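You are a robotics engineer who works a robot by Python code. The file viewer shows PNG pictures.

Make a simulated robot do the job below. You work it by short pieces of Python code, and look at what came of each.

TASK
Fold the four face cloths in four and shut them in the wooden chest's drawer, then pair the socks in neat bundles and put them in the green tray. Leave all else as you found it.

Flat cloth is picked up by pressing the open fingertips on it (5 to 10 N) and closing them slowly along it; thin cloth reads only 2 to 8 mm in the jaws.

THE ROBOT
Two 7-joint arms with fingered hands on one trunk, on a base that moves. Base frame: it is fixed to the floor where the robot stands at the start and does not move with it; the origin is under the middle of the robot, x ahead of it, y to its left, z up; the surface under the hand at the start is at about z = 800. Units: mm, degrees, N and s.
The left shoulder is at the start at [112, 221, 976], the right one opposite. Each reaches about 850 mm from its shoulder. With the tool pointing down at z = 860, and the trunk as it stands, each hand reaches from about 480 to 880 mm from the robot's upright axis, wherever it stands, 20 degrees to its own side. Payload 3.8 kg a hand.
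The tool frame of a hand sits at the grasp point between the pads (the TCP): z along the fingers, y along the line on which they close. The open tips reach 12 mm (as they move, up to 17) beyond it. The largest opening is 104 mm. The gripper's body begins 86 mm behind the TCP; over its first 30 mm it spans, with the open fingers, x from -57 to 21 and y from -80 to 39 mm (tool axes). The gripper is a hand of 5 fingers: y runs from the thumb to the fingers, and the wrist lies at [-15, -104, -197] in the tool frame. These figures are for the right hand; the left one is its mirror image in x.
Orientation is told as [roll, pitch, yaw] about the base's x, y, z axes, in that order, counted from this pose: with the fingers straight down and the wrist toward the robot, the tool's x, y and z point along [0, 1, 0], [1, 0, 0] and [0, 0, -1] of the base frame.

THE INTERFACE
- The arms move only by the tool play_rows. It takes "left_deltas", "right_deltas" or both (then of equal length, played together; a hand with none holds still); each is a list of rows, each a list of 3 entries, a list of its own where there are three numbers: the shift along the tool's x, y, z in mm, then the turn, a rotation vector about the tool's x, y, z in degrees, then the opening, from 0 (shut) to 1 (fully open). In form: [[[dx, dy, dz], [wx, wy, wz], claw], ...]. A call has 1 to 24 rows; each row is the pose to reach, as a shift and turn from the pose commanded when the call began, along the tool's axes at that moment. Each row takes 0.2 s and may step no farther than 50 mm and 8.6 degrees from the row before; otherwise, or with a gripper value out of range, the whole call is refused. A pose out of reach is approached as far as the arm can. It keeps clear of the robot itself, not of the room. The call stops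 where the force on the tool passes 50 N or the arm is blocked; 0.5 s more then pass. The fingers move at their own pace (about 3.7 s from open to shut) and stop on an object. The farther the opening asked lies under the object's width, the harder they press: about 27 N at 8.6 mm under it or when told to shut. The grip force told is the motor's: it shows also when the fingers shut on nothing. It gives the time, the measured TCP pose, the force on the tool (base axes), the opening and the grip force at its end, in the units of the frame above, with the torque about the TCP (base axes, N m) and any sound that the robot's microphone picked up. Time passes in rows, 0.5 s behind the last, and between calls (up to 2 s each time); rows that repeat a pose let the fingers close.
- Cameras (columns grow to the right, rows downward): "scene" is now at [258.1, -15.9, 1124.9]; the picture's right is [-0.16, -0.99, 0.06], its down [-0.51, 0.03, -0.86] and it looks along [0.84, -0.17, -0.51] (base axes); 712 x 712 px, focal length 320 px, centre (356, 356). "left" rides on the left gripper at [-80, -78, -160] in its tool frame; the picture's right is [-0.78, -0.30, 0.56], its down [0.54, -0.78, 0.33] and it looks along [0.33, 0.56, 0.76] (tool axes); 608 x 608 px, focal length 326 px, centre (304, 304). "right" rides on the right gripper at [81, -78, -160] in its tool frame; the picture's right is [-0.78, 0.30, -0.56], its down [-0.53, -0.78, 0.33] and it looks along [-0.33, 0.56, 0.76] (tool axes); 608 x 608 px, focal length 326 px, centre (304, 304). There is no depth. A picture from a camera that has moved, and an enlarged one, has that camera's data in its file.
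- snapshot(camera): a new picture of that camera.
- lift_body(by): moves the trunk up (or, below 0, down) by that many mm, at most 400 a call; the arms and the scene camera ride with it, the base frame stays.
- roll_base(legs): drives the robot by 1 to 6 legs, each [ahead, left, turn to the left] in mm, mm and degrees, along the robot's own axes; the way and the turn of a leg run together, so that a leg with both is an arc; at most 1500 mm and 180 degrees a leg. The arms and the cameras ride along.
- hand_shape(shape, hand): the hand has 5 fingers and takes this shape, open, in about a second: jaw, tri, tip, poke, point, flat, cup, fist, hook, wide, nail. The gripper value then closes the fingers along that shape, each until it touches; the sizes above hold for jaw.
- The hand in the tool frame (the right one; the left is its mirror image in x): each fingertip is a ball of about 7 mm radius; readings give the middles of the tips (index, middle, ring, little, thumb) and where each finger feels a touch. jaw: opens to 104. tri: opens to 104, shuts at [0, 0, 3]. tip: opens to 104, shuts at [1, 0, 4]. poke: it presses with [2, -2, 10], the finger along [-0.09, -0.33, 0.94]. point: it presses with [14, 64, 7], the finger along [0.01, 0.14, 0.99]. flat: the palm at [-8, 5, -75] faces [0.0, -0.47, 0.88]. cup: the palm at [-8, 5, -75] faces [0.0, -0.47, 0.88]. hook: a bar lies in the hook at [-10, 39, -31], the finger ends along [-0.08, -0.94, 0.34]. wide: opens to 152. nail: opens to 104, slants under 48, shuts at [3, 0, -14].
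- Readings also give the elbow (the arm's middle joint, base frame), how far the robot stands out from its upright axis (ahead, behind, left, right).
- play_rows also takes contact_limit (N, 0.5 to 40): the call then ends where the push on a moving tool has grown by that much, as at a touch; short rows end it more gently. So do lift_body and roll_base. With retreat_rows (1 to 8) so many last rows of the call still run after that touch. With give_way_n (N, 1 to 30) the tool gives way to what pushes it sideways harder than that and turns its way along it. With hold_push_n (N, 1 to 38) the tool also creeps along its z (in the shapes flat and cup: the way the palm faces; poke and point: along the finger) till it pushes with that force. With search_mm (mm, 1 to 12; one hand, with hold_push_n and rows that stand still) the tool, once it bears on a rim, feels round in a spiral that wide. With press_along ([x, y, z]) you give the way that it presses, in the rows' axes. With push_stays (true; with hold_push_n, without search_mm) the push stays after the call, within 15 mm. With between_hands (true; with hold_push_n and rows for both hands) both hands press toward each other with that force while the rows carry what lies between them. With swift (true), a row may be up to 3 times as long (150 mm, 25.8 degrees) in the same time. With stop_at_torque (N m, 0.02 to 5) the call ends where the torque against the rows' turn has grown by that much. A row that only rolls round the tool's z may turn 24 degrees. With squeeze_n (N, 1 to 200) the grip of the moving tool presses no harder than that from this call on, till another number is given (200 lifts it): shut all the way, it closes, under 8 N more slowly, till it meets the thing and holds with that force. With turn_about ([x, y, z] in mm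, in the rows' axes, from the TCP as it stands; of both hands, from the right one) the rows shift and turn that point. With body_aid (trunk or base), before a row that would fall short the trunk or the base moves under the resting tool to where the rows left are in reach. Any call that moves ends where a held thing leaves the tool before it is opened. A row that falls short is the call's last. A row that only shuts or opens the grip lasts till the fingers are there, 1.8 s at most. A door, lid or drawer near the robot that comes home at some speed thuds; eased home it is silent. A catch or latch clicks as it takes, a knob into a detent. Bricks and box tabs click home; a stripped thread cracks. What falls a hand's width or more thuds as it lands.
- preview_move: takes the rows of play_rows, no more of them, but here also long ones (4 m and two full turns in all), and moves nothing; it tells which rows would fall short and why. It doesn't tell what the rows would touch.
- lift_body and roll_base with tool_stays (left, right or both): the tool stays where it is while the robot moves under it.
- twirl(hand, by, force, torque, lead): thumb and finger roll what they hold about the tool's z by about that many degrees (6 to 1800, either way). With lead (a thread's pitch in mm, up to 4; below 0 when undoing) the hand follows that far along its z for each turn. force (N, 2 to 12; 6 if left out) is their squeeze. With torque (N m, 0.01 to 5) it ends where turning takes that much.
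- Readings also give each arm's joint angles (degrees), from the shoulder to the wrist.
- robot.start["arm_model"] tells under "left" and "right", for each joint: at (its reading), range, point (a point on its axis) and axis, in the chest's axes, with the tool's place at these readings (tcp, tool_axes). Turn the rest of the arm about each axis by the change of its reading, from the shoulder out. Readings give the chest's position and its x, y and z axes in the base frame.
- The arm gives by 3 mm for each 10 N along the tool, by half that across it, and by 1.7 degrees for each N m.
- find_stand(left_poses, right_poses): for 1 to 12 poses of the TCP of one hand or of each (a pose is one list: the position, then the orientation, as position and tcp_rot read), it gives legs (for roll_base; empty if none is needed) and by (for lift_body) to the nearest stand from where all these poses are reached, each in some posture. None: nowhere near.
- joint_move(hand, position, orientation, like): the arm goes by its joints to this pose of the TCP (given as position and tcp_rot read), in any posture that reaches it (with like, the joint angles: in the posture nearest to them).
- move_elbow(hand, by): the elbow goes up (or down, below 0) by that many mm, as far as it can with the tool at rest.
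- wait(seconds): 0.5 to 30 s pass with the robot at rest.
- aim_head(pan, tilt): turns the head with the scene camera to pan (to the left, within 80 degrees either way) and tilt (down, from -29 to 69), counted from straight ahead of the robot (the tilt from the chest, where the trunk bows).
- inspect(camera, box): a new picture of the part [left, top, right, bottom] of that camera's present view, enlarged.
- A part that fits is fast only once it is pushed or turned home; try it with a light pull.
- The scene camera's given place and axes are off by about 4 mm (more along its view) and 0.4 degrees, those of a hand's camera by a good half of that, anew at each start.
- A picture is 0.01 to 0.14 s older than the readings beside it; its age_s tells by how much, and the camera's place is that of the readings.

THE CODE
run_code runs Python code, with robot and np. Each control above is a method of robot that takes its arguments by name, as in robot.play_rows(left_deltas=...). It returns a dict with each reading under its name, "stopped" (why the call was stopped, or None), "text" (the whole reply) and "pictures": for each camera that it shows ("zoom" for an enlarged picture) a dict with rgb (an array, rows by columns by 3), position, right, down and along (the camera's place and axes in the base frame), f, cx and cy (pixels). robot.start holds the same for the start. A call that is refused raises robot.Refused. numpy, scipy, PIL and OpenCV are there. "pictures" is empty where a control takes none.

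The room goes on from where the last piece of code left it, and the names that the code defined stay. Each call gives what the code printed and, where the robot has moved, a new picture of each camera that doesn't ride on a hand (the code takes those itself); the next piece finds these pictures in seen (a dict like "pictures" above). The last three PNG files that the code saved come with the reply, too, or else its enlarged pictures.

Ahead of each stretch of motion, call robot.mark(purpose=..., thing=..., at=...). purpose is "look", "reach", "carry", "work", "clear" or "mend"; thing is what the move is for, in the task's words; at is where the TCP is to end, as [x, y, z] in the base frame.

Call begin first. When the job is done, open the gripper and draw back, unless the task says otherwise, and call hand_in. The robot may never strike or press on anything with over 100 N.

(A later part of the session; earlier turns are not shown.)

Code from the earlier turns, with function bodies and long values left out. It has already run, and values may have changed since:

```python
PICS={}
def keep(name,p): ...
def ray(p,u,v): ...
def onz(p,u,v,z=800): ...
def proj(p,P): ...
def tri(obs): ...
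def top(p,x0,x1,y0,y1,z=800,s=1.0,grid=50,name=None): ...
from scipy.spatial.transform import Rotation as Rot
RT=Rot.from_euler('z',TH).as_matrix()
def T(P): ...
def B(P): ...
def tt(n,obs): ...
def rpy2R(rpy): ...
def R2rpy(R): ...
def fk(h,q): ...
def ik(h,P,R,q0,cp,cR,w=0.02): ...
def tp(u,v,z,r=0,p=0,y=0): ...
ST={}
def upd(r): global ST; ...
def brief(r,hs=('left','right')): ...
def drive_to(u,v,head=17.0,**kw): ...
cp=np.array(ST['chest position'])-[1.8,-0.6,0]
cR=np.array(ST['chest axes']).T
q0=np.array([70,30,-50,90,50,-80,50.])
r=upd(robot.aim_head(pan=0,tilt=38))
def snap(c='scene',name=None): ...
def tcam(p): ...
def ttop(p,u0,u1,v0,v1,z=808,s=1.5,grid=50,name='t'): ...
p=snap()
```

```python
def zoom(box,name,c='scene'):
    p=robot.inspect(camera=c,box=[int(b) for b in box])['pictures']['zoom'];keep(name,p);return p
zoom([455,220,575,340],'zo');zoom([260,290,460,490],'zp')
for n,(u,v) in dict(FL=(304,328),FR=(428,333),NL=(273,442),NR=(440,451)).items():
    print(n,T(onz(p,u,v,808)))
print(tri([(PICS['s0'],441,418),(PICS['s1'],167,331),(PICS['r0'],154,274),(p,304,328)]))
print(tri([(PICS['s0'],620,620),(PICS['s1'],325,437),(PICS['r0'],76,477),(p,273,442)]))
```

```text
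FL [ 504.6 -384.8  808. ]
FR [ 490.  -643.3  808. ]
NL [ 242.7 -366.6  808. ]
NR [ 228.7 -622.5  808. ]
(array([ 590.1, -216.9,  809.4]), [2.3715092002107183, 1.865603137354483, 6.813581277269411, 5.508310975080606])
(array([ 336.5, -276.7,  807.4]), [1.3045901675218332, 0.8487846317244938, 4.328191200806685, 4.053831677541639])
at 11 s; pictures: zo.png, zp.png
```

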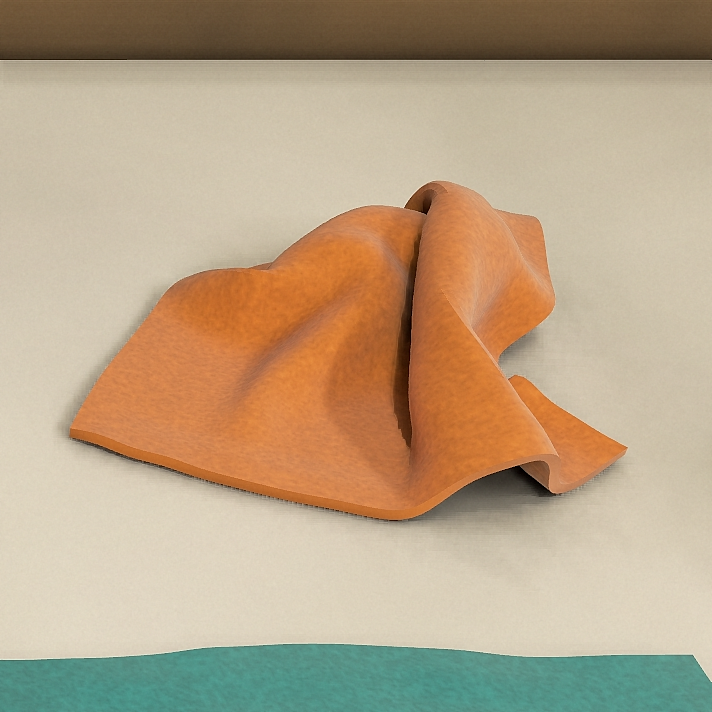

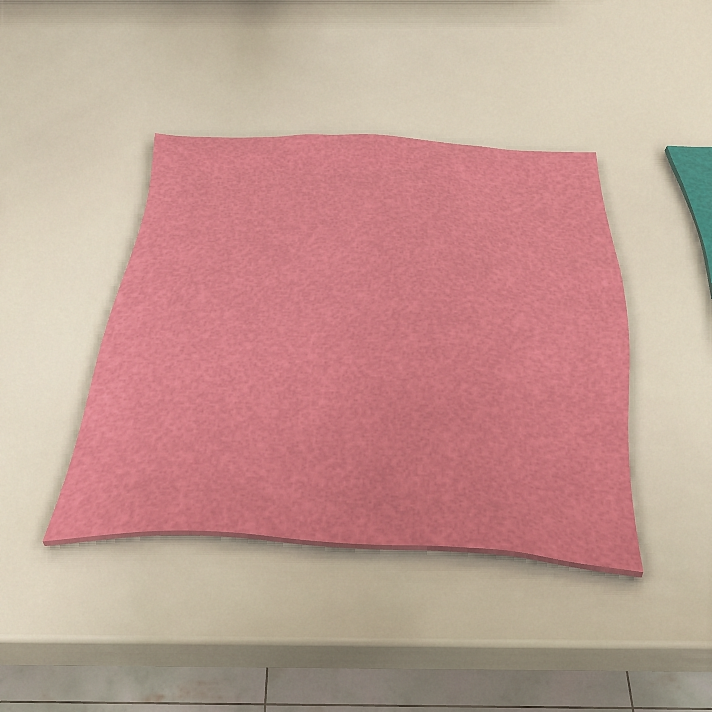

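```python
from scipy.interpolate import PchipInterpolator, CubicSpline
from scipy.spatial.transform import Slerp
def curpose(h):
    return T(ST[h+'_position']), RT.T@rpy2R(ST[h+'_tcp_rot'])
CL={'left':1.0,'right':1.0}
def asR(r):
    r=np.asarray(r,float)
    return rpy2R(r) if r.shape==(3,) else r
def mkrows(h,poses,ref=None):
    P0,Ra=ref if ref is not None else curpose(h)
    return [[list(map(float,Ra.T@(np.asarray(P,float)-P0))),list(map(float,np.degrees(Rot.from_matrix(Ra.T@asR(R)).as_rotvec()))),float(np.clip(c,0,1))] for P,R,c in poses]
def path(h,wps,start=None):
    """dense smooth path through waypoints (P,rpy|None,claw|None); returns f(s), s in 0..1, and its cost (mm equivalents)"""
    P0,Ra=curpose(h) if start is None else (np.asarray(start[0],float),asR(start[1]))
    Ps=[P0];Rs=[Ra];Cs=[CL[h] if start is None else start[2]]
    for P,R,c in wps:
        Ps.append(np.asarray(P,float));Rs.append(Rs[-1] if R is None else asR(R));Cs.append(Cs[-1] if c is None else c)
    d=[max(np.linalg.norm(Ps[i+1]-Ps[i]),5.6*np.degrees(Rot.from_matrix(Rs[i].T@Rs[i+1]).magnitude()),1.0) for i in range(len(Ps)-1)]
    s=np.r_[0,np.cumsum(d)];L=s[-1];s=s/L
    fp=PchipInterpolator(s,np.array(Ps));sl=Slerp(s,Rot.from_matrix(np.array(Rs)))
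    return (lambda t:(fp(t),sl(np.clip(t,0,1)).as_matrix(),float(np.interp(t,s,Cs)))),L
def ease(n,a=0.2):
    t=(np.arange(n)+.5)/n; w=np.minimum(1,np.minimum(t,1-t)/a*0.75+0.25); s=np.cumsum(w); return s/s[-1]
def okrows(rows):
    pp=np.zeros(3);pr=Rot.identity()
    for p_,w,c in rows:
        r_=Rot.from_rotvec(np.radians(w))
        if np.linalg.norm(np.array(p_)-pp)>49 or np.degrees((pr.inv()*r_).magnitude())>8.4: return False
        pp=np.array(p_);pr=r_
    return True
def plan(L=None,R=None,step=40,nmin=2):
    fs={h:path(h,w) for h,w in (('left',L),('right',R)) if w}
    n=max(nmin,int(np.ceil(max(v[1] for v in fs.values())/step*1.15)))
    while True:
        out={h:[f(t) for t in ease(n)] for h,(f,_) in fs.items()}
        if all(okrows(mkrows(h,o)) for h,o in out.items()): break
        n+=1
    # claw steps are issued as the waypoint values (fingers run at their own pace)
    return out
def qclaw(h,poses):
    # avoid opening changes under 3 mm between rows
    c0=CL[h];out=[];fin=poses[-1][2]
    for i,(P,R,c) in enumerate(poses):
        if abs(c-c0)>=0.035 and (abs(fin-c)>=0.035 or abs(fin-c)<1e-6): c0=c
        elif abs(c-fin)<0.035 and abs(c0-fin)>=0.035: c0=fin
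        out.append((P,R,c0))
    return out
def play(out,quiet=False,ref=None,**kw):
    out={h:qclaw(h,o) for h,o in out.items()}
    n=len(next(iter(out.values())));k=int(np.ceil(n/24));m=int(np.ceil(n/k));refs={h:(ref or {}).get(h) for h in out}
    for i in range(0,n,m):
        args={h+'_deltas':mkrows(h,o[i:i+m],refs[h]) for h,o in out.items()}
        r=upd(robot.play_rows(**args,**kw))
        for h,o in out.items():
            e=o[i:i+m][-1];CL[h]=e[2];refs[h]=(np.asarray(e[0],float),asR(e[1]))
        if r.get('stopped'): break
    if not quiet: brief(r,tuple(out))
    return r
def prev(out):
    n=len(next(iter(out.values())));idx=np.unique(np.round(np.linspace(0,n-1,min(n,24))).astype(int))
    r=robot.preview_move(**{h+'_deltas':mkrows(h,[o[i] for i in idx]) for h,o in out.items()});print('preview:',r['text']);return r
def go(L=None,R=None,step=40,nmin=2,**kw): return play(plan(L,R,step,nmin),**kw)
def mark(pu,th,P): robot.mark(purpose=pu,thing=th,at=[float(x) for x in B(P)])
def unit(a): a=np.asarray(a,float);return a/np.linalg.norm(a)
C=dict(FL=np.array([504.6,-384.8]),FR=np.array([490,-643.3]),NL=np.array([242.7,-366.6]),NR=np.array([228.7,-622.5]))
eu=unit(C['FL']+C['FR']-C['NL']-C['NR']);ev=np.array([-eu[1],eu[0]]);ang=np.degrees(np.arctan2(eu[1],eu[0]));print(ang)
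gL=C['FL']-31*eu-25*ev;gR=C['FR']-31*eu+25*ev
pl=plan(L=[([*gL,900],[0,0,ang-12],.35),([*gL,838],None,None)],R=[([*gR,900],[0,0,ang+12],.35),([*gR,838],None,None)])
print(len(pl['left']));prev(pl)
```

```text
-4.263016980747084
15
preview: every row is in reach
left fingertips at the last pose, as now bent (base frame): [[628.0, -257.0, 836.0], [629.0, -240.0, 835.0], [630.0, -223.0, 839.0], [626.0, -208.0, 857.0], [511.0, -253.0, 836.0]]
right fingertips at the last pose, as now bent (base frame): [[670.0, -424.0, 835.0], [678.0, -439.0, 834.0], [685.0, -455.0, 838.0], [690.0, -469.0, 857.0], [566.0, -479.0, 836.0]]
at 11 s; pictures: scene
```

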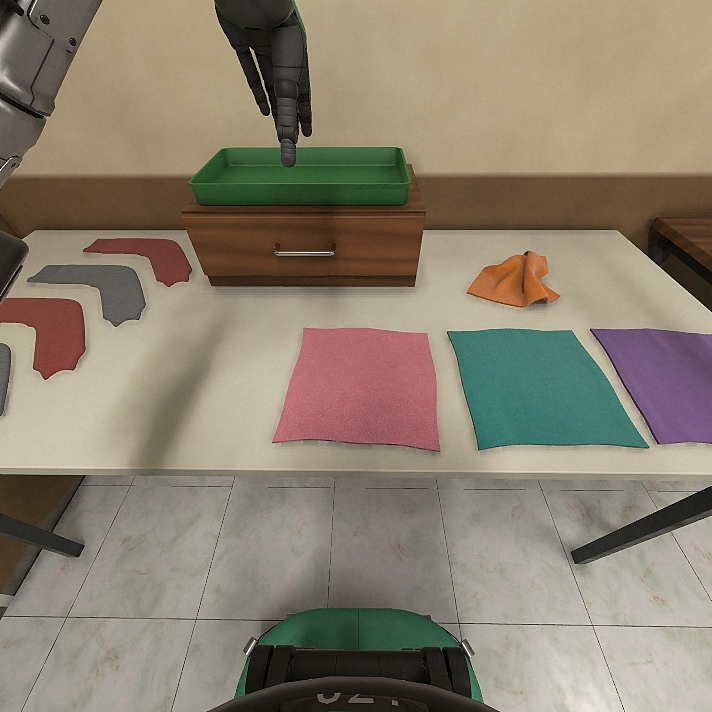

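```python
mark('reach','pink face cloth',[*gR,838])
r=play(pl)
print(r['left_fingertips'],r['right_fingertips'])
snap('left','l');snap('right','r')
```

```text
t 14.9 stopped: None
  L uvz [ 471.4 -407.5  838.1] rpy [  0.2  -0.1 -16.3] F [-0.1  0.2  0.2] op 38.1 gf 0.0 q [ 65  31 -59  88  41 -67  32]
  R uvz [ 460.7 -615.6  837.6] rpy [-0.1  0.   7.7] F [0.1 0.1 0.3] op 35.3 gf 0.1 q [ 77  40 -76  93  45 -64  50]
   > left joints allow a turn about the tool's z of: [90.0, -110.0]
   > right joints allow a turn about the tool's z of: [120.0, -100.0]
[[-5.8, 24.8, 4.0], [10.8, 25.1, 4.2], [27.2, 25.9, 0.1], [41.7, 28.0, -12.0], [0.3, -25.9, 2.6]] [[6.0, 24.5, 3.8], [-10.6, 24.8, 3.9], [-27.0, 25.9, 0.1], [-42.4, 28.2, -11.5], [0.4, -25.8, 2.9]]
at 15 s; pictures: scene, l.png, r.png
```

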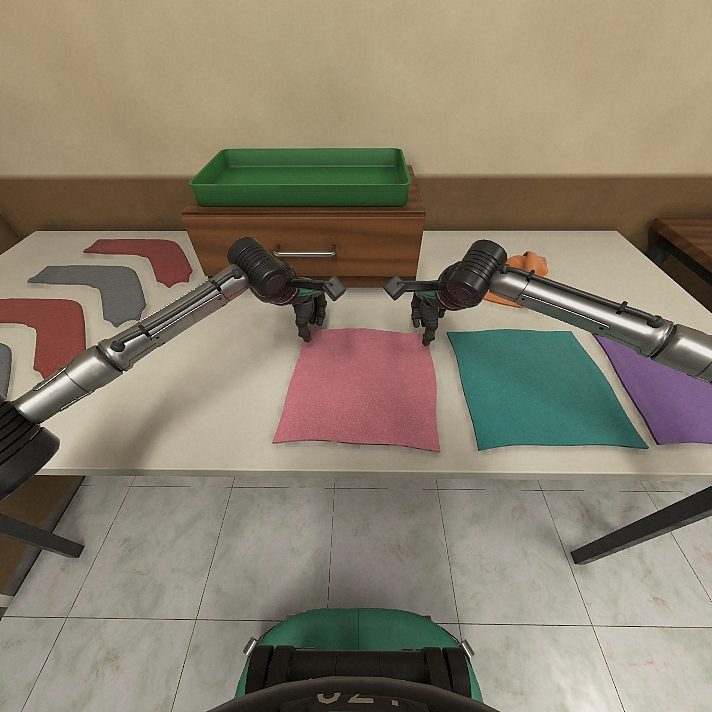

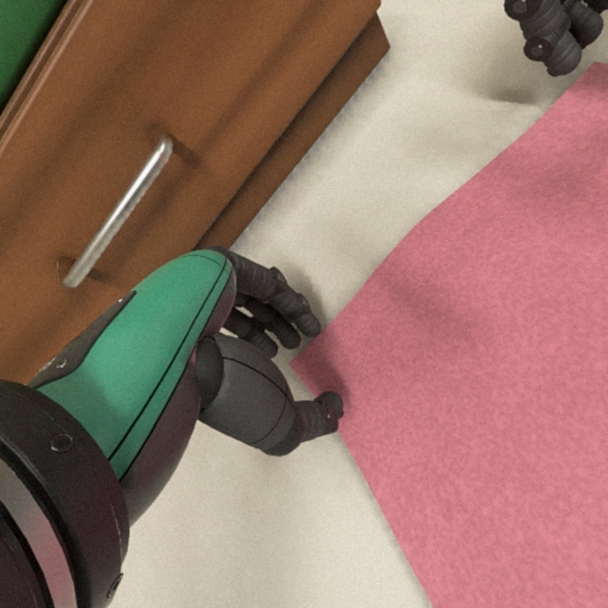

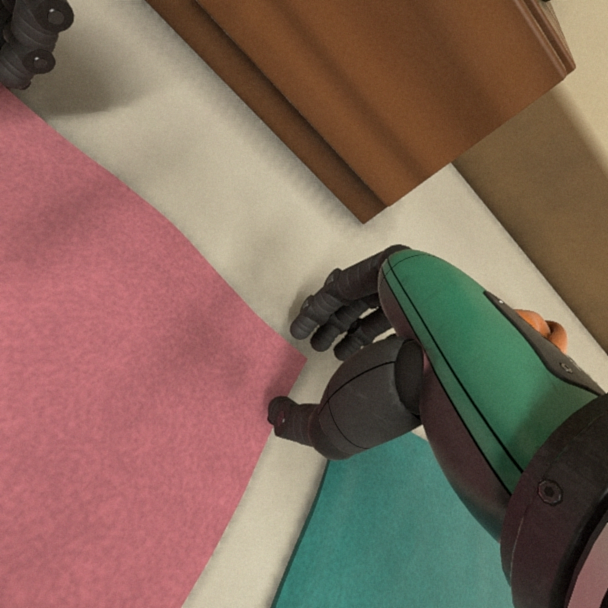

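```python
for z in (804,808):
    print(T(onz(PICS['l'],290,363,z)),T(onz(PICS['r'],306,359,z)),T(onz(PICS['l'],595,62,z)))
print(tri([(PICS['l'],595,62),(PICS['r'],306,359)]))
def tips(h):
    P,Ra=curpose(h);return P+np.array(ST[h+'_fingertips'])@Ra.T
print(tips('left'),tips('right'))
```

```text
[ 505.1 -384.9  804. ] [ 487.3 -633.8  804. ] [ 491.9 -648.1  804. ]
[ 502.4 -386.6  808. ] [ 485.  -631.9  808. ] [ 489.5 -644.3  808. ]
(array([ 634.7, -456.3,  830.7]), [1.6964951779146629, 1.6964951779146666])
[[ 493.6 -420.1  834.1]
 [ 498.6 -404.2  834. ]
 [ 503.9 -388.7  838.1]
 [ 510.  -375.4  850.3]
 [ 446.7 -400.   835.5]] [[ 484.1 -606.4  833.8]
 [ 486.6 -622.8  833.7]
 [ 489.9 -638.9  837.5]
 [ 494.3 -653.8  849.2]
 [ 435.  -618.6  834.7]]
at 15 s; pictures: none, as the robot has not moved
```

```python
gL=np.array([469,-410.]);gR=np.array([455,-608.])
mark('reach','pink face cloth',[*gR,818])
go(L=[([*gL,824],[0,0,ang-12],None)],R=[([*gR,824],[0,0,ang+12],None)],step=10)
still=lambda n,c:[[[0,0,0],[0,0,0],c]]*n
r=robot.play_rows(left_deltas=still(6,.35),right_deltas=still(6,.35),hold_push_n=7);brief(r)
snap('left','l');snap('right','r')
```

```text
t 15.7 stopped: None
  L uvz [ 469.6 -409.5  824.2] rpy [ -0.3  -0.2 -16.2] F [-0.1  0.1  0. ] op 38.1 gf 0.1 q [ 64  31 -59  87  40 -66  33]
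  R uvz [ 455.2 -607.7  824.3] rpy [-0.1  0.   7.7] F [ 0.1 -0.2 -0.1] op 35.3 gf 0.0 q [ 75  39 -77  93  43 -64  52]
   > left joints allow a turn about the tool's z of: [90.0, -110.0]
   > right joints allow a turn about the tool's z of: [120.0, -110.0]
t 17.4 stopped: None
  L uvz [ 469.6 -410.   818.3] rpy [ -0.3  -0.5 -16.2] F [0.  0.7 7.2] op 35.3 gf 0.1 q [ 63  30 -59  87  40 -65  33]
  R uvz [ 454.7 -607.7  815.9] rpy [ 0.  -0.2  7.7] F [-0.2  0.1  6.7] op 36.0 gf 0.0 q [ 74  39 -77  92  42 -62  52]
   > left_mean force: [0.06, 0.33, 4.28]
   > right_mean force: [0.05, -0.09, 3.29]
   > left joints allow a turn about the tool's z of: [90.0, -110.0]
   > right joints allow a turn about the tool's z of: [110.0, -110.0]
at 17 s; pictures: scene, l.png, r.png
```

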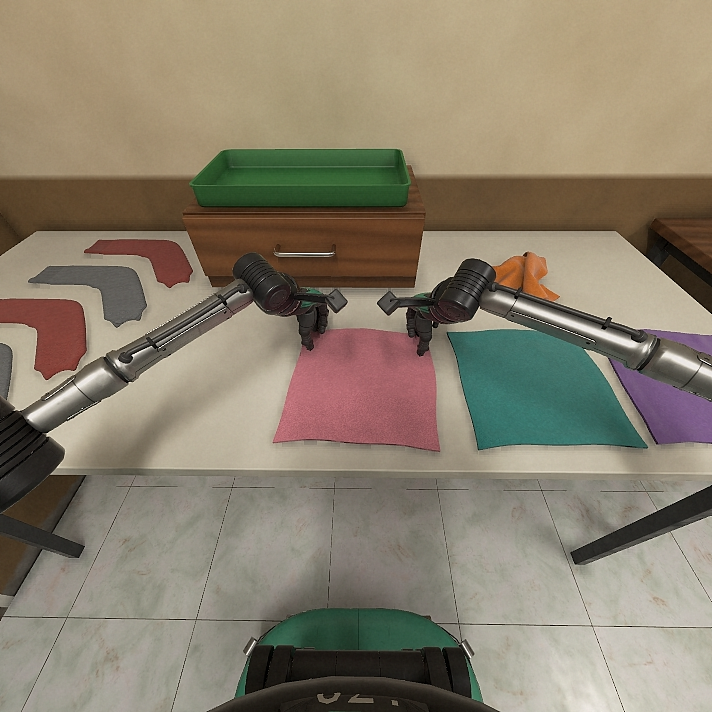

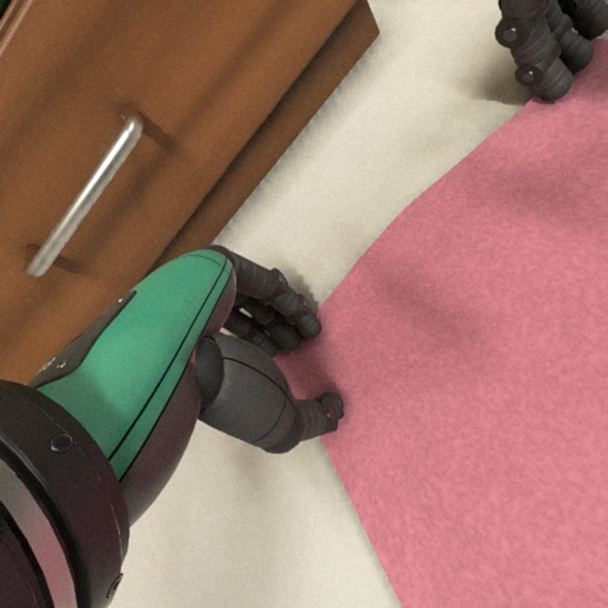

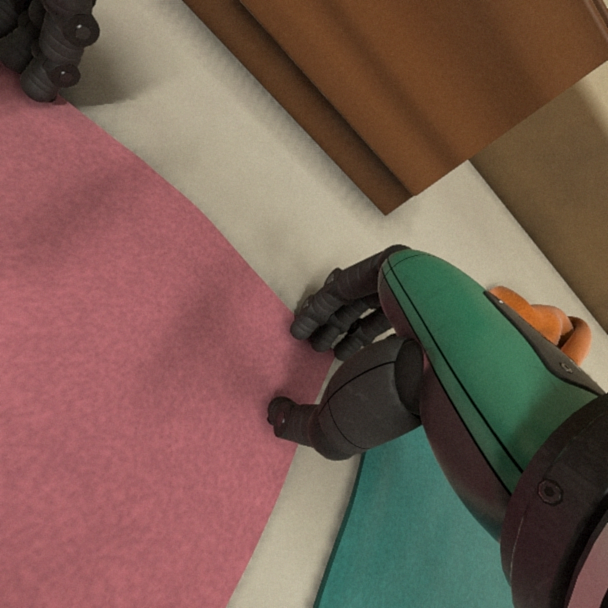

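```python
print(r['text'])
def closerows(c0,n=8,shift=0.0,extra=3):
    rows=[[[0,shift*(i+1)/n,0],[0,0,0],max(0.0,c0*(1-(i+1)/n))] for i in range(n)]
    return rows+[rows[-1]]*extra
mark('work','pink face cloth',[*gR,816])
rows=closerows(.35,8,-15)
r=robot.play_rows(left_deltas=rows,right_deltas=rows,hold_push_n=7);brief(r);CL['left']=CL['right']=0
print(r['left_fingertips'],r['right_fingertips'])
snap('left','l');snap('right','r');zoom([260,270,460,470],'z')
```

```text
time_s: 17.4
left_position: [569.0, -254.8, 818.3]
left_tcp_rot: [-0.3, -0.5, 0.8]
left_wrist_force: [-0.2, 0.7, 7.2]
left_mean force: [0.06, 0.33, 4.28]
left_ft_torque: [-0.01, -0.09, 0.04]
left_opening: 35.3
left_gripper_force: 0.1
left_shape: jaw
left_fingertips: [[-5.8, 24.8, 4.0], [10.8, 25.1, 4.2], [27.2, 25.9, 0.1], [41.7, 28.0, -12.0], [0.0, -25.5, 2.0]]
left_joint angles: [63.1, 30.5, -59.3, 86.6, 39.7, -64.7, 32.7]
left_elbow: [164.0, -104.8, 988.0]
right_position: [612.5, -448.2, 815.9]
right_tcp_rot: [0.0, -0.2, 24.7]
right_wrist_force: [-0.2, 0.0, 6.7]
right_mean force: [0.05, -0.09, 3.29]
right_ft_torque: [-0.06, 0.09, 0.0]
right_opening: 36.0
right_gripper_force: 0.0
right_shape: jaw
right_fingertips: [[6.0, 24.5, 3.8], [-10.6, 24.8, 3.9], [-27.0, 25.9, 0.1], [-42.4, 28.2, -11.5], [0.4, -25.8, 2.9]]
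right_joint angles: [74.3, 38.7, -77.0, 92.5, 42.4, -62.5, 51.9]
right_elbow: [381.1, -801.0, 1034.1]
left joints allow a turn about the tool's z of: [90.0, -110.0]
right joints allow a turn about the tool's z of: [110.0, -110.0]
trunk travel left (down, up): [-210.0, 247.0]
robot x, y, heading: [-1.0, -517.4, 17.3]
stands out: [680.0, 330.0, 430.0, 460.0]
chest position: [14.1, -514.9, 1137.4]
chest axes: [[0.9441, 0.2897, -0.1571], [-0.2934, 0.956, -0.0001], [0.1501, 0.0462, 0.9876]]
head pan, tilt: [0.1, 38.0]
t 20.1 stopped: None
  L uvz [ 455.1 -407.3  817.4] rpy [ -0.5  -0.6 -16.3] F [ 1.1 -0.2  7.8] op 2.2 gf 27.6 q [ 62  33 -59  91  39 -65  34]
  R uvz [ 440.1 -609.1  815.1] rpy [ 0.3 -0.5  7.8] F [0.9 1.4 8.6] op 10.8 gf 27.1 q [ 73  41 -77  97  41 -63  54]
   > left_mean force: [1.78, -2.9, 7.48]
   > right_mean force: [0.33, 3.28, 7.67]
   > left joints allow a turn about the tool's z of: [90.0, -120.0]
   > right joints allow a turn about the tool's z of: [120.0, -110.0]
[[-11.3, 8.3, 3.7], [10.9, 1.8, 0.0], [27.0, 4.7, 0.1], [42.8, 5.8, -12.1], [-3.9, 2.9, -1.7]] [[8.1, 13.9, 3.9], [-10.9, 14.2, 4.1], [-27.2, 8.0, 0.2], [-41.9, 8.9, -11.9], [2.8, -2.2, -1.3]]
at 20 s; pictures: scene, l.png, r.png, z.png
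```

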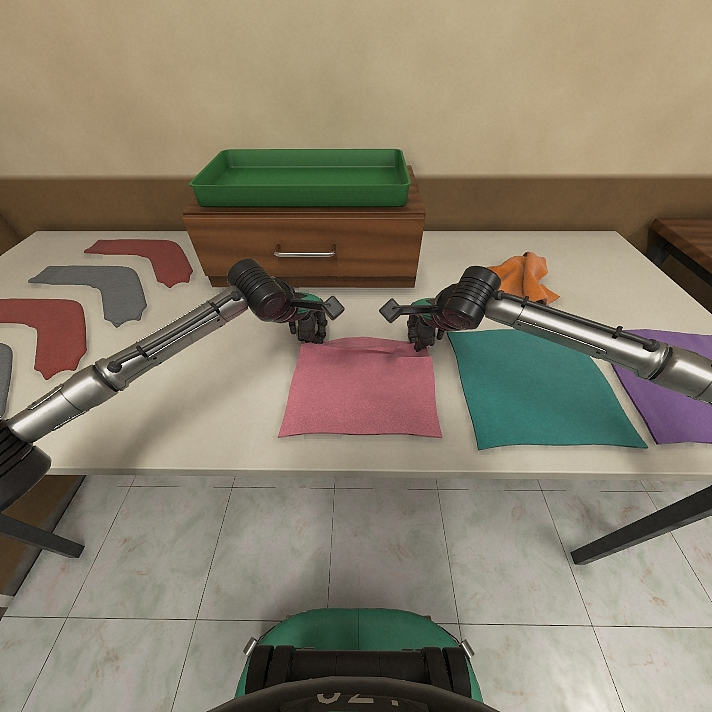

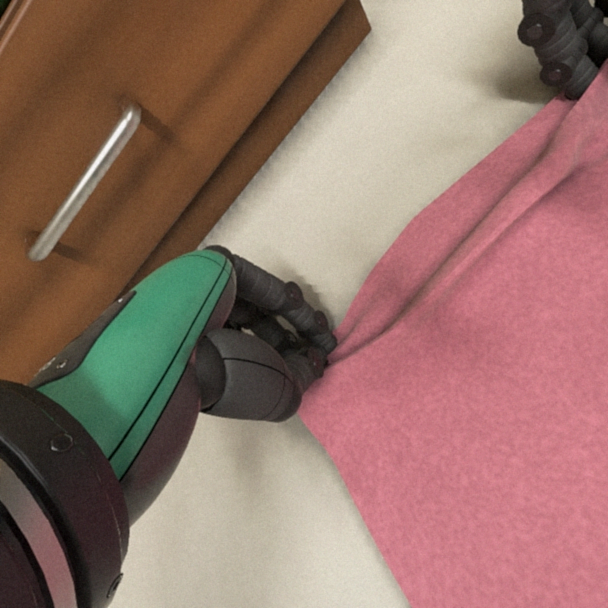

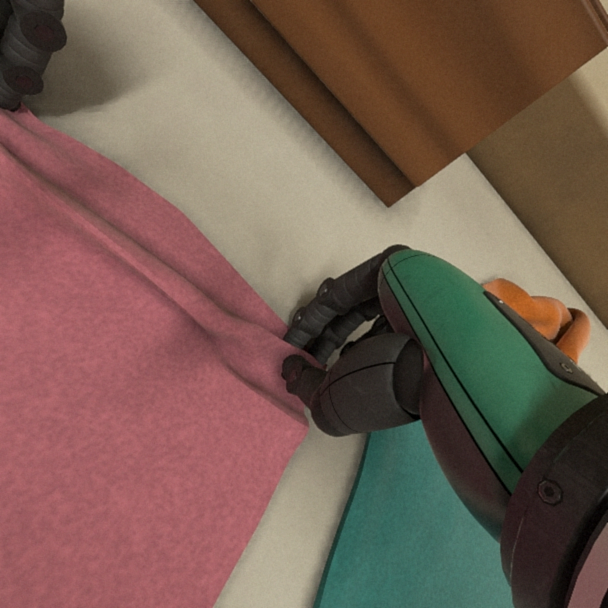

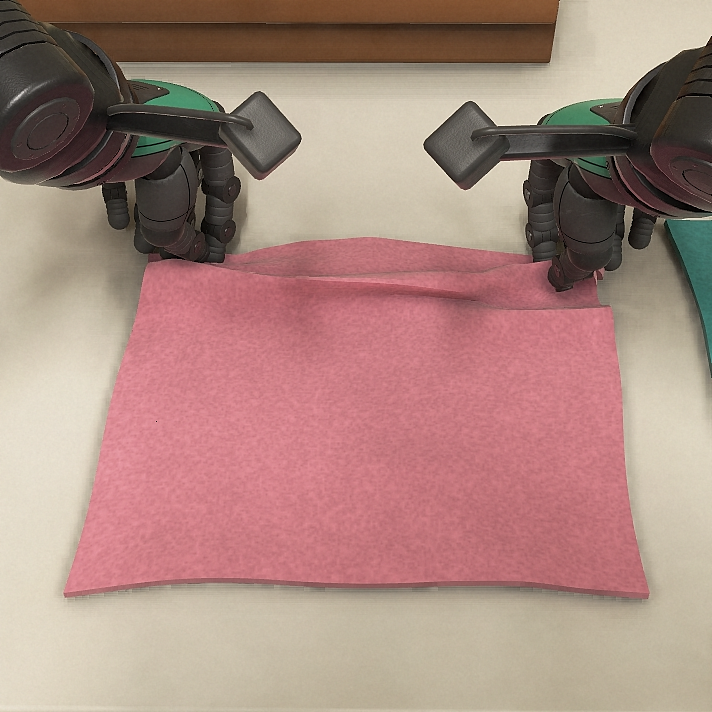

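```python
PL,_=curpose('left');PR,_=curpose('right')
e3=np.r_[eu,0];Z=np.array([0,0,1.])
mark('work','pink face cloth',PR-35*e3+65*Z)
go(L=[(PL-8*e3+30*Z,None,None),(PL-35*e3+65*Z,None,None)],R=[(PR-8*e3+30*Z,None,None),(PR-35*e3+65*Z,None,None)],step=18)
print(ST['left_fingertips'],ST['right_fingertips'])
zoom([200,240,440,480],'l','left');zoom([170,240,410,480],'r','right');zoom([260,270,460,470],'z')
```

```text
t 21.2 stopped: stopped in row 4 (left hand): the held thing left the tool; the commanded pose is now the measured one
  L uvz [ 436.5 -404.7  859.8] rpy [ -0.1  -0.1 -16.3] F [-0.4  0.1 -0.1] op 0.0 gf 27.6 q [ 63  35 -57  98  41 -72  36]
  R uvz [ 421.1 -608.   857.9] rpy [ 0.1 -0.1  7.8] F [ 0.2  0.1 -0.1] op 6.2 gf 27.3 q [ 76  44 -74 104  44 -70  54]
   > left joints allow a turn about the tool's z of: [110.0, -130.0]
   > right joints allow a turn about the tool's z of: [140.0, -140.0]
   > stopped in row 4 (left hand): the held thing left the tool; the commanded pose is now the measured one
[[-6.8, 8.3, 5.4], [10.3, 1.3, 1.0], [26.9, 3.0, -0.6], [43.3, 4.2, -11.6], [-0.2, 5.9, -1.9]] [[-0.3, 13.2, 3.3], [-12.6, 12.2, 4.0], [-27.3, 6.3, 0.5], [-43.4, 8.1, -12.3], [0.7, -1.3, -0.8]]
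at 21 s; pictures: scene, l.png, r.png, z.png
```

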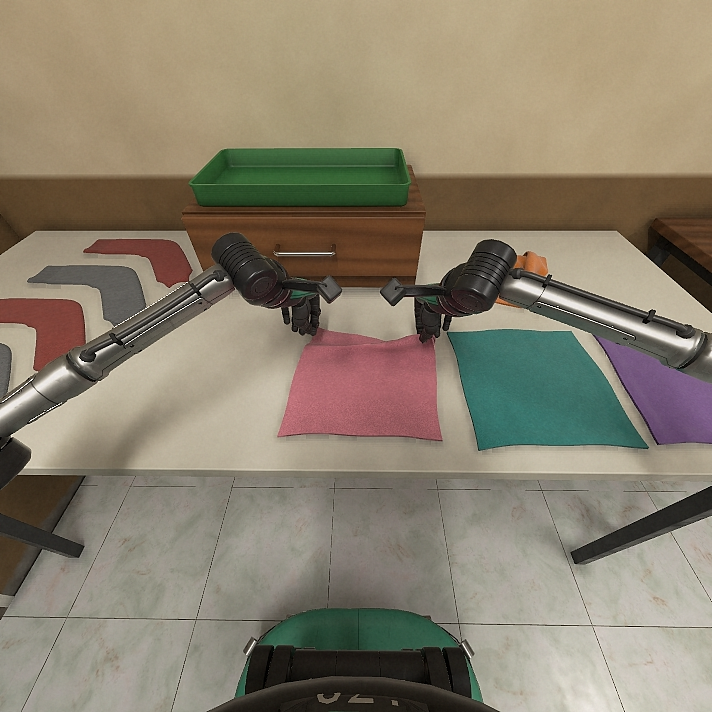

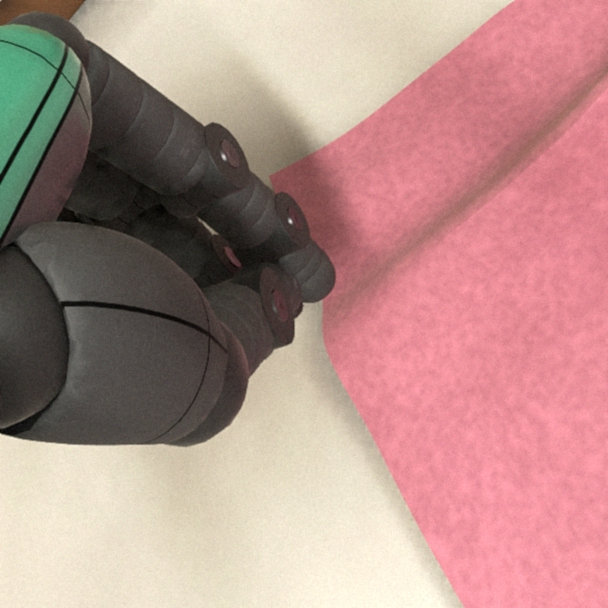

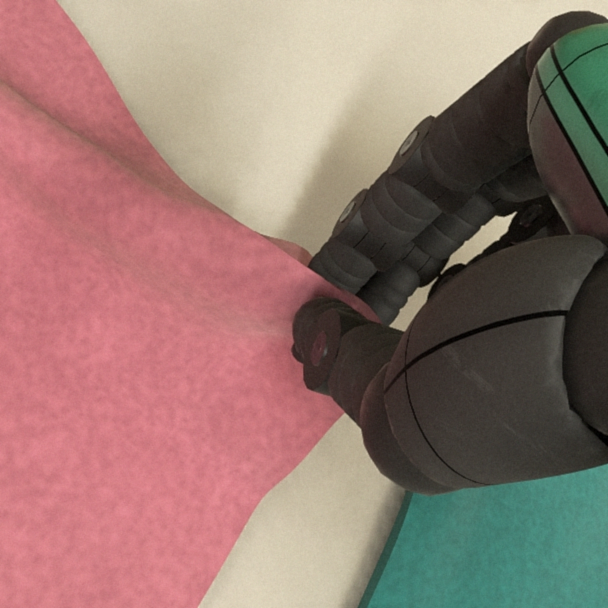

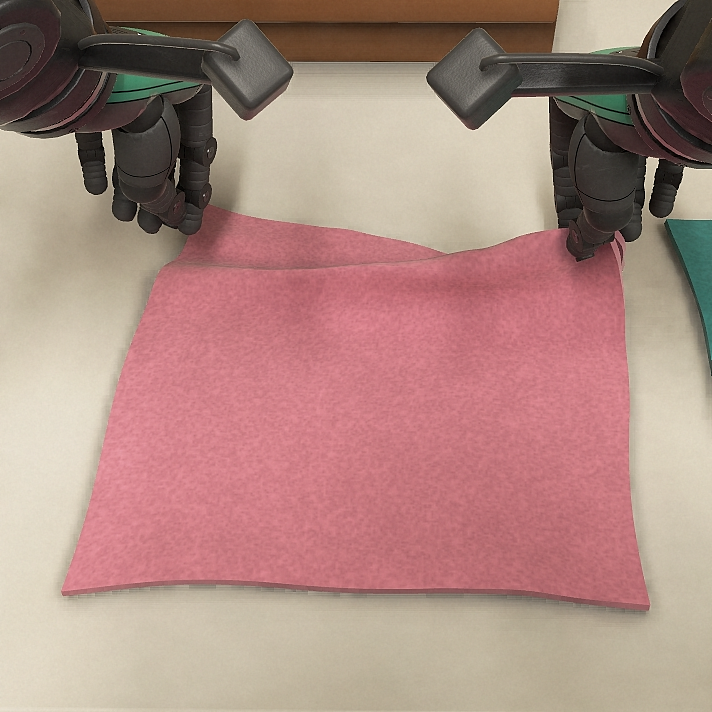

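```python
pl_=snap('left','l');ps=PICS['z']
ttop(pl_,300,600,-650,-300,z=808,s=2.5,grid=25,name='t1')
ttop(ps,200,600,-700,-300,z=808,s=2,grid=25,name='t2')
print(T(onz(PICS['l'],304,304,808)))
```

```text
[ 513.1 -415.5  808. ]
at 21 s; pictures: l.png, t1.png, t2.png
```

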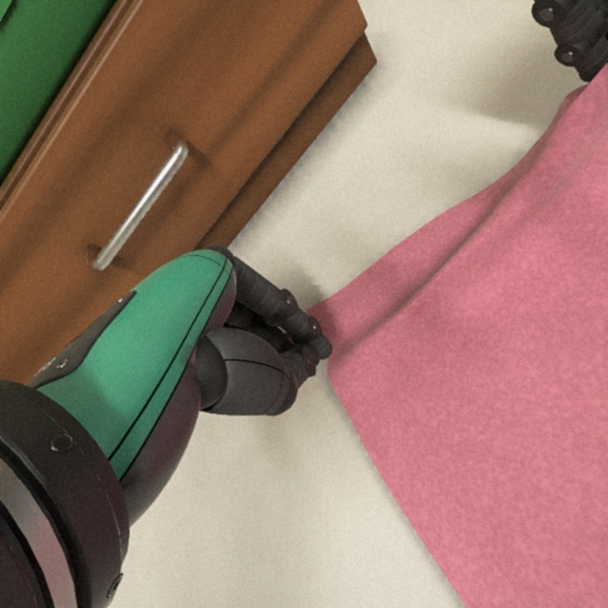

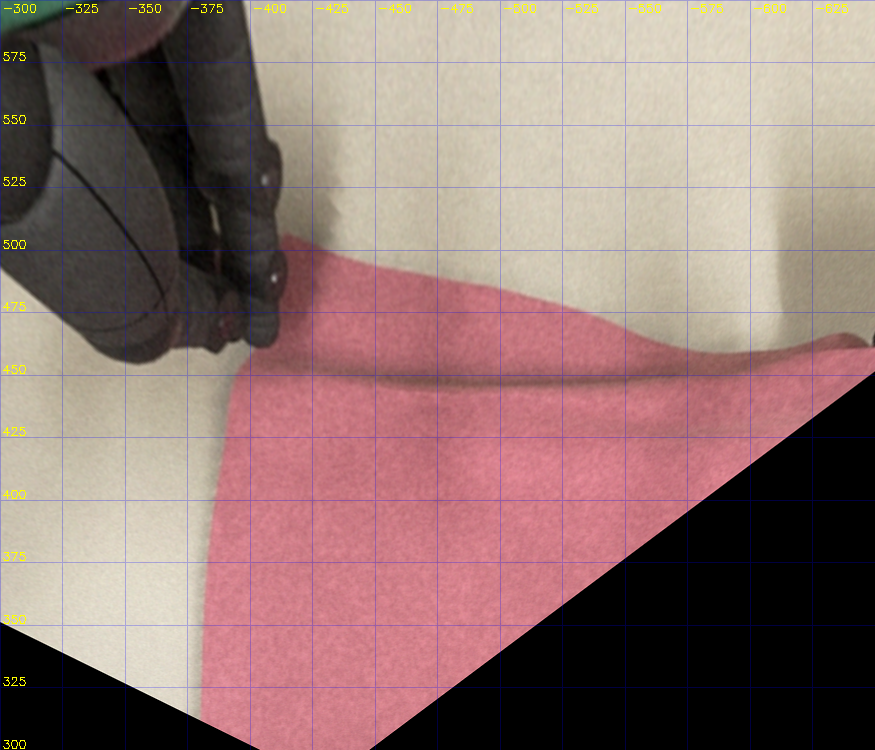

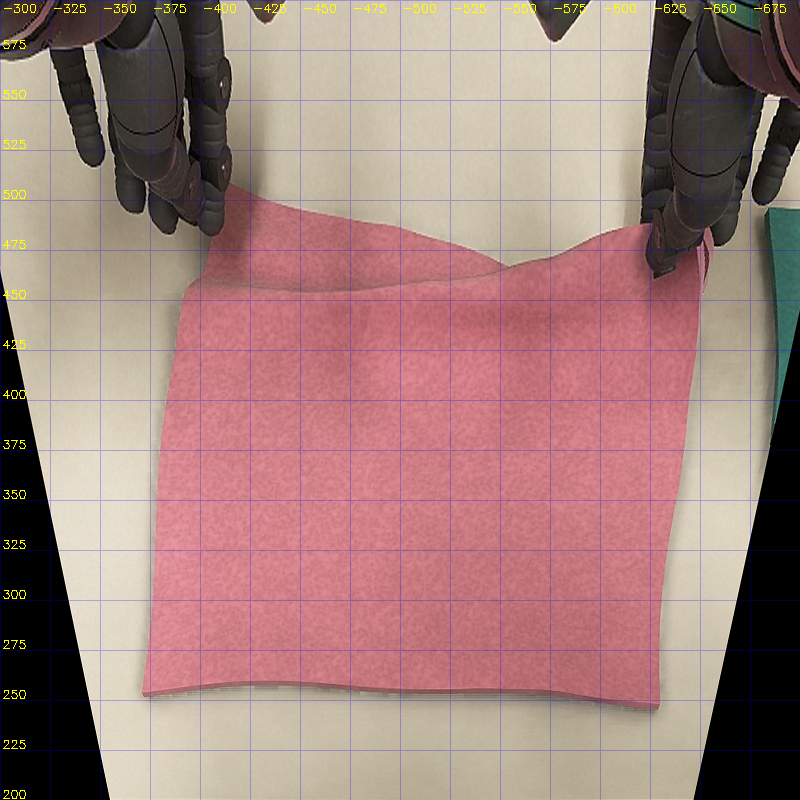

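```python
mark('mend','pink face cloth',[460,-430,818])
oL=[0,-3,ang-22]
go(L=[([452,-422,850],oL,.45),([460,-430,826],oL,.45)],step=7,nmin=9)
r=robot.play_rows(left_deltas=still(5,.45),hold_push_n=7);brief(r,('left',));print(r['left_fingertips'])
snap('left','l0_')
rows=closerows(.45,10,-8)
r=robot.play_rows(left_deltas=rows,hold_push_n=7,squeeze_n=14);brief(r,('left',));CL['left']=0;print(r['left_fingertips'])
zoom([200,240,440,480],'l','left');zoom([260,270,460,470],'z')
```

```text
t 24.5 stopped: None
  L uvz [ 460.4 -429.8  825.5] rpy [  0.   -2.7 -26.2] F [-0.   0.2  0. ] op 45.0 gf 0.0 q [ 62  31 -58  89  44 -61  23]
   > left joints allow a turn about the tool's z of: [90.0, -130.0]
t 25.7 stopped: None
  L uvz [ 460.5 -430.2  819. ] rpy [  0.   -2.7 -26.2] F [-1.2  0.6  7.3] op 46.2 gf 0.1 q [ 62  31 -59  88  43 -61  23]
   > left_mean force: [-0.34, 0.28, 2.77]
   > right_mean force: [0.22, -0.08, -0.15]
   > left joints allow a turn about the tool's z of: [90.0, -120.0]
[[-6.1, 30.5, 4.3], [11.0, 31.3, 3.8], [26.7, 31.3, -0.2], [42.2, 32.7, -11.8], [-0.5, -32.2, 3.1]]
t 30.2 stopped: None
  L uvz [ 454.6 -427.7  817.2] rpy [ -0.2  -3.4 -26.2] F [ 1.  -1.3  7.7] op 11.2 gf 13.5 q [ 60  32 -58  91  43 -60  24]
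   > left_mean force: [1.8, -0.88, 7.64]
   > right_mean force: [0.18, 0.43, -0.17]
   > left joints allow a turn about the tool's z of: [90.0, -130.0]
[[-6.3, 12.1, 4.1], [10.8, 13.4, 3.1], [26.6, 7.7, 0.2], [42.0, 9.7, -12.4], [-0.7, -6.5, 0.8]]
at 30 s; pictures: scene, l0_.png, l.png, z.png
```

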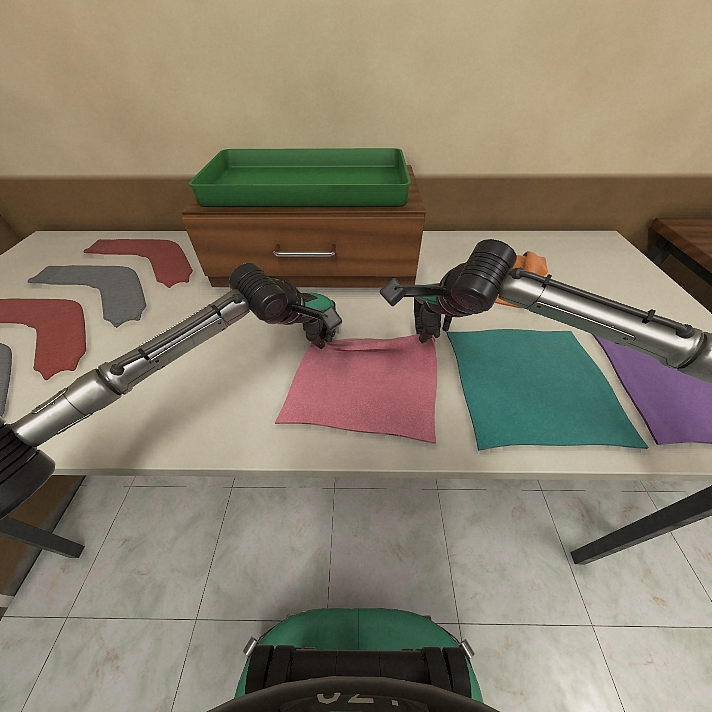

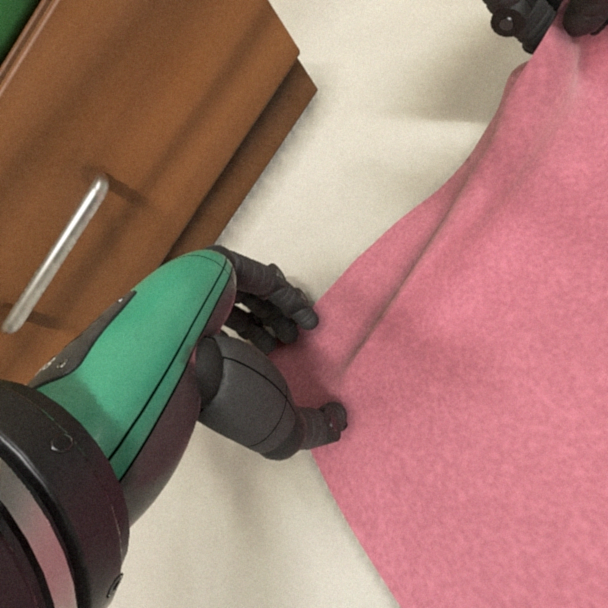

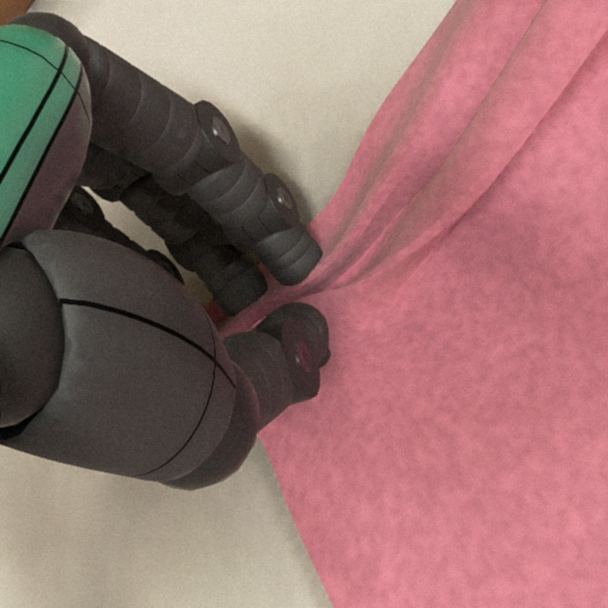

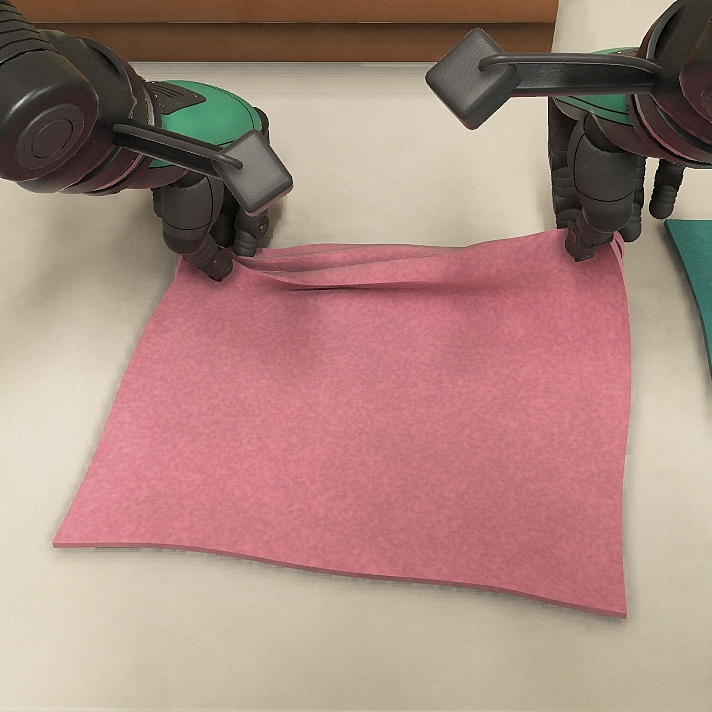

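```python
NL=T(onz(PICS['z'],53,543,808));NR=T(onz(PICS['z'],626,613,808));print(NL,NR)
ev=unit(NL-NR);eu=np.array([ev[1],-ev[0],0]);ang=np.degrees(np.arctan2(eu[1],eu[0]));print(ang)
PL,_=curpose('left');PR,_=curpose('right')
for P in(PL,PR): print('along',(P-NR)@eu,'from right edge',(P-NR)@ev)
def cp_(a,b,z): 
    P=NR+a*eu+b*ev;P[2]=z;return P
bL=(PL-NR)@ev;bR=(PR-NR)@ev
```

```text
[ 277.8 -363.1  808. ] [ 243.6 -619.2  808. ]
-7.598703501786351
along 183.84787783845323 from right edge 217.755408761623
along 174.29413875130922 from right edge 34.55533761137815
at 30 s; pictures: none, as the robot has not moved
```

```python
oL=[0,-10,ang-19];oR=[0,-10,ang+14]
mark('work','pink face cloth',cp_(55,22,838))
pl=plan(L=[(cp_(170,219,850),None,None),(cp_(130,221,868),None,None),(cp_(88,221,858),None,None),(cp_(66,221,838),oL,None)],
        R=[(cp_(160,28,868),None,None),(cp_(125,22,876),None,None),(cp_(80,22,863),None,None),(cp_(55,22,838),oR,None)],step=16)
prev(pl)
play(pl)
snap('left','l');snap('right','r');zoom([260,290,460,490],'z')
```

```text
preview: every row is in reach
left fingertips at the last pose, as now bent (base frame): [[453.0, -299.0, 832.0], [458.0, -283.0, 834.0], [454.0, -266.0, 836.0], [457.0, -250.0, 848.0], [436.0, -291.0, 832.0]]
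right fingertips at the last pose, as now bent (base frame): [[477.0, -484.0, 837.0], [481.0, -494.0, 836.0], [480.0, -513.0, 839.0], [487.0, -528.0, 851.0], [463.0, -491.0, 838.0]]
t 33.1 stopped: None
  L uvz [ 336.2 -408.7  834. ] rpy [  0.3  -9.7 -27. ] F [-0.5 -2.9  0.1] op 10.8 gf 14.2 q [ 46  51 -55 124  31 -60  39]
  R uvz [ 301.4 -604.1  838.7] rpy [  0.1 -10.    6.4] F [ 0.6  3.1 -0.1] op 6.2 gf 27.0 q [ 64  57 -79 134  19 -74  76]
   > left joints allow a turn about the tool's z of: [210.0, -70.0]
   > right joints allow a turn about the tool's z of: [50.0, -240.0]
at 33 s; pictures: scene, l.png, r.png, z.png
```

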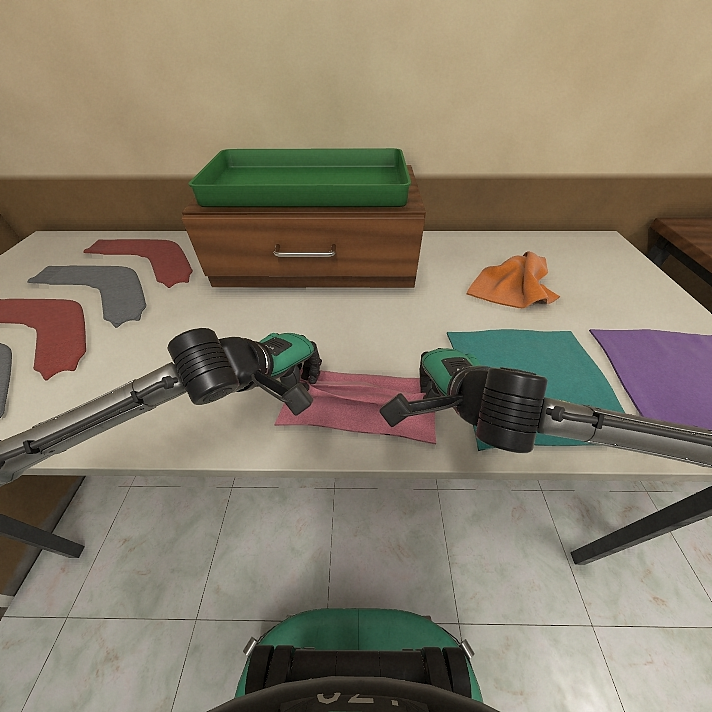

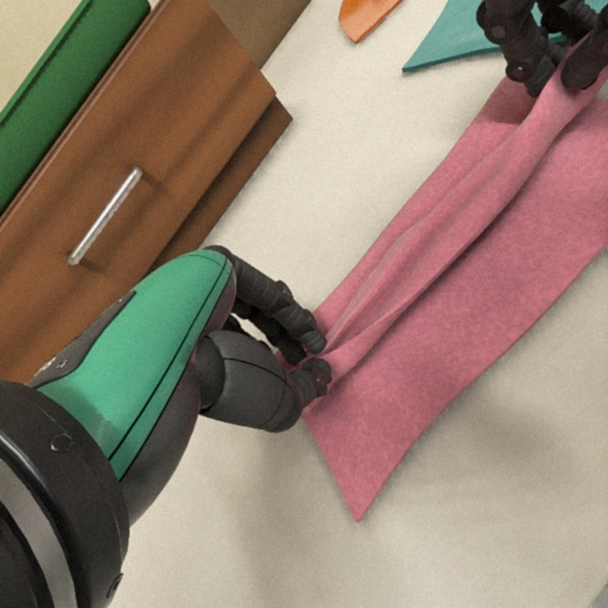

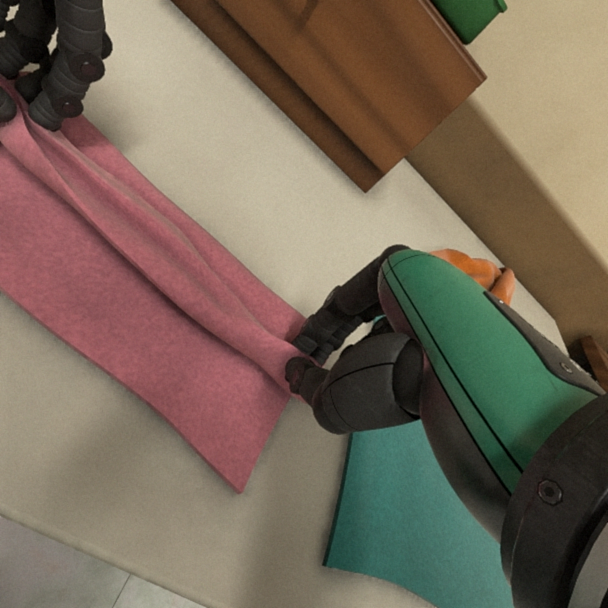

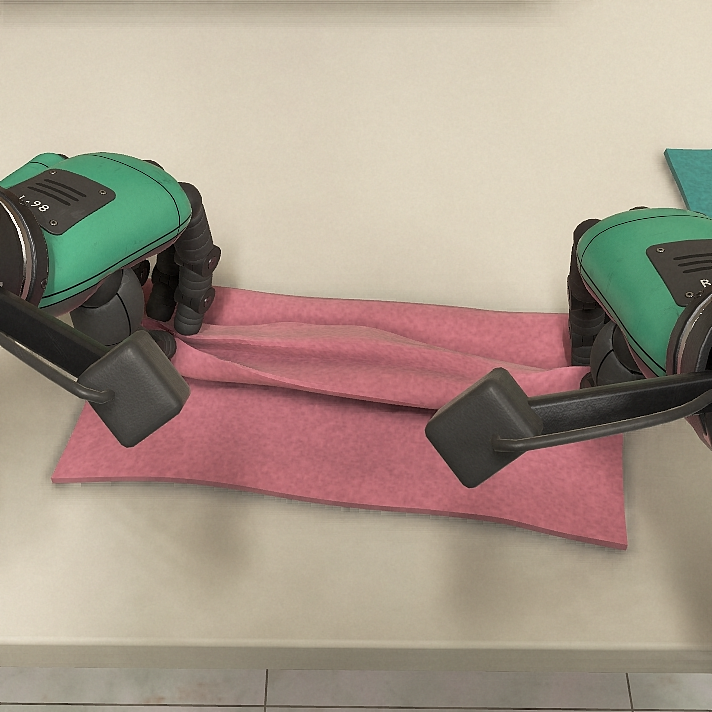

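```python
zoom([280,180,500,400],'l','left');zoom([0,80,330,410],'r','right');zoom([300,360,420,440],'z2')
```

```text
at 33 s; pictures: l.png, r.png, z2.png
```

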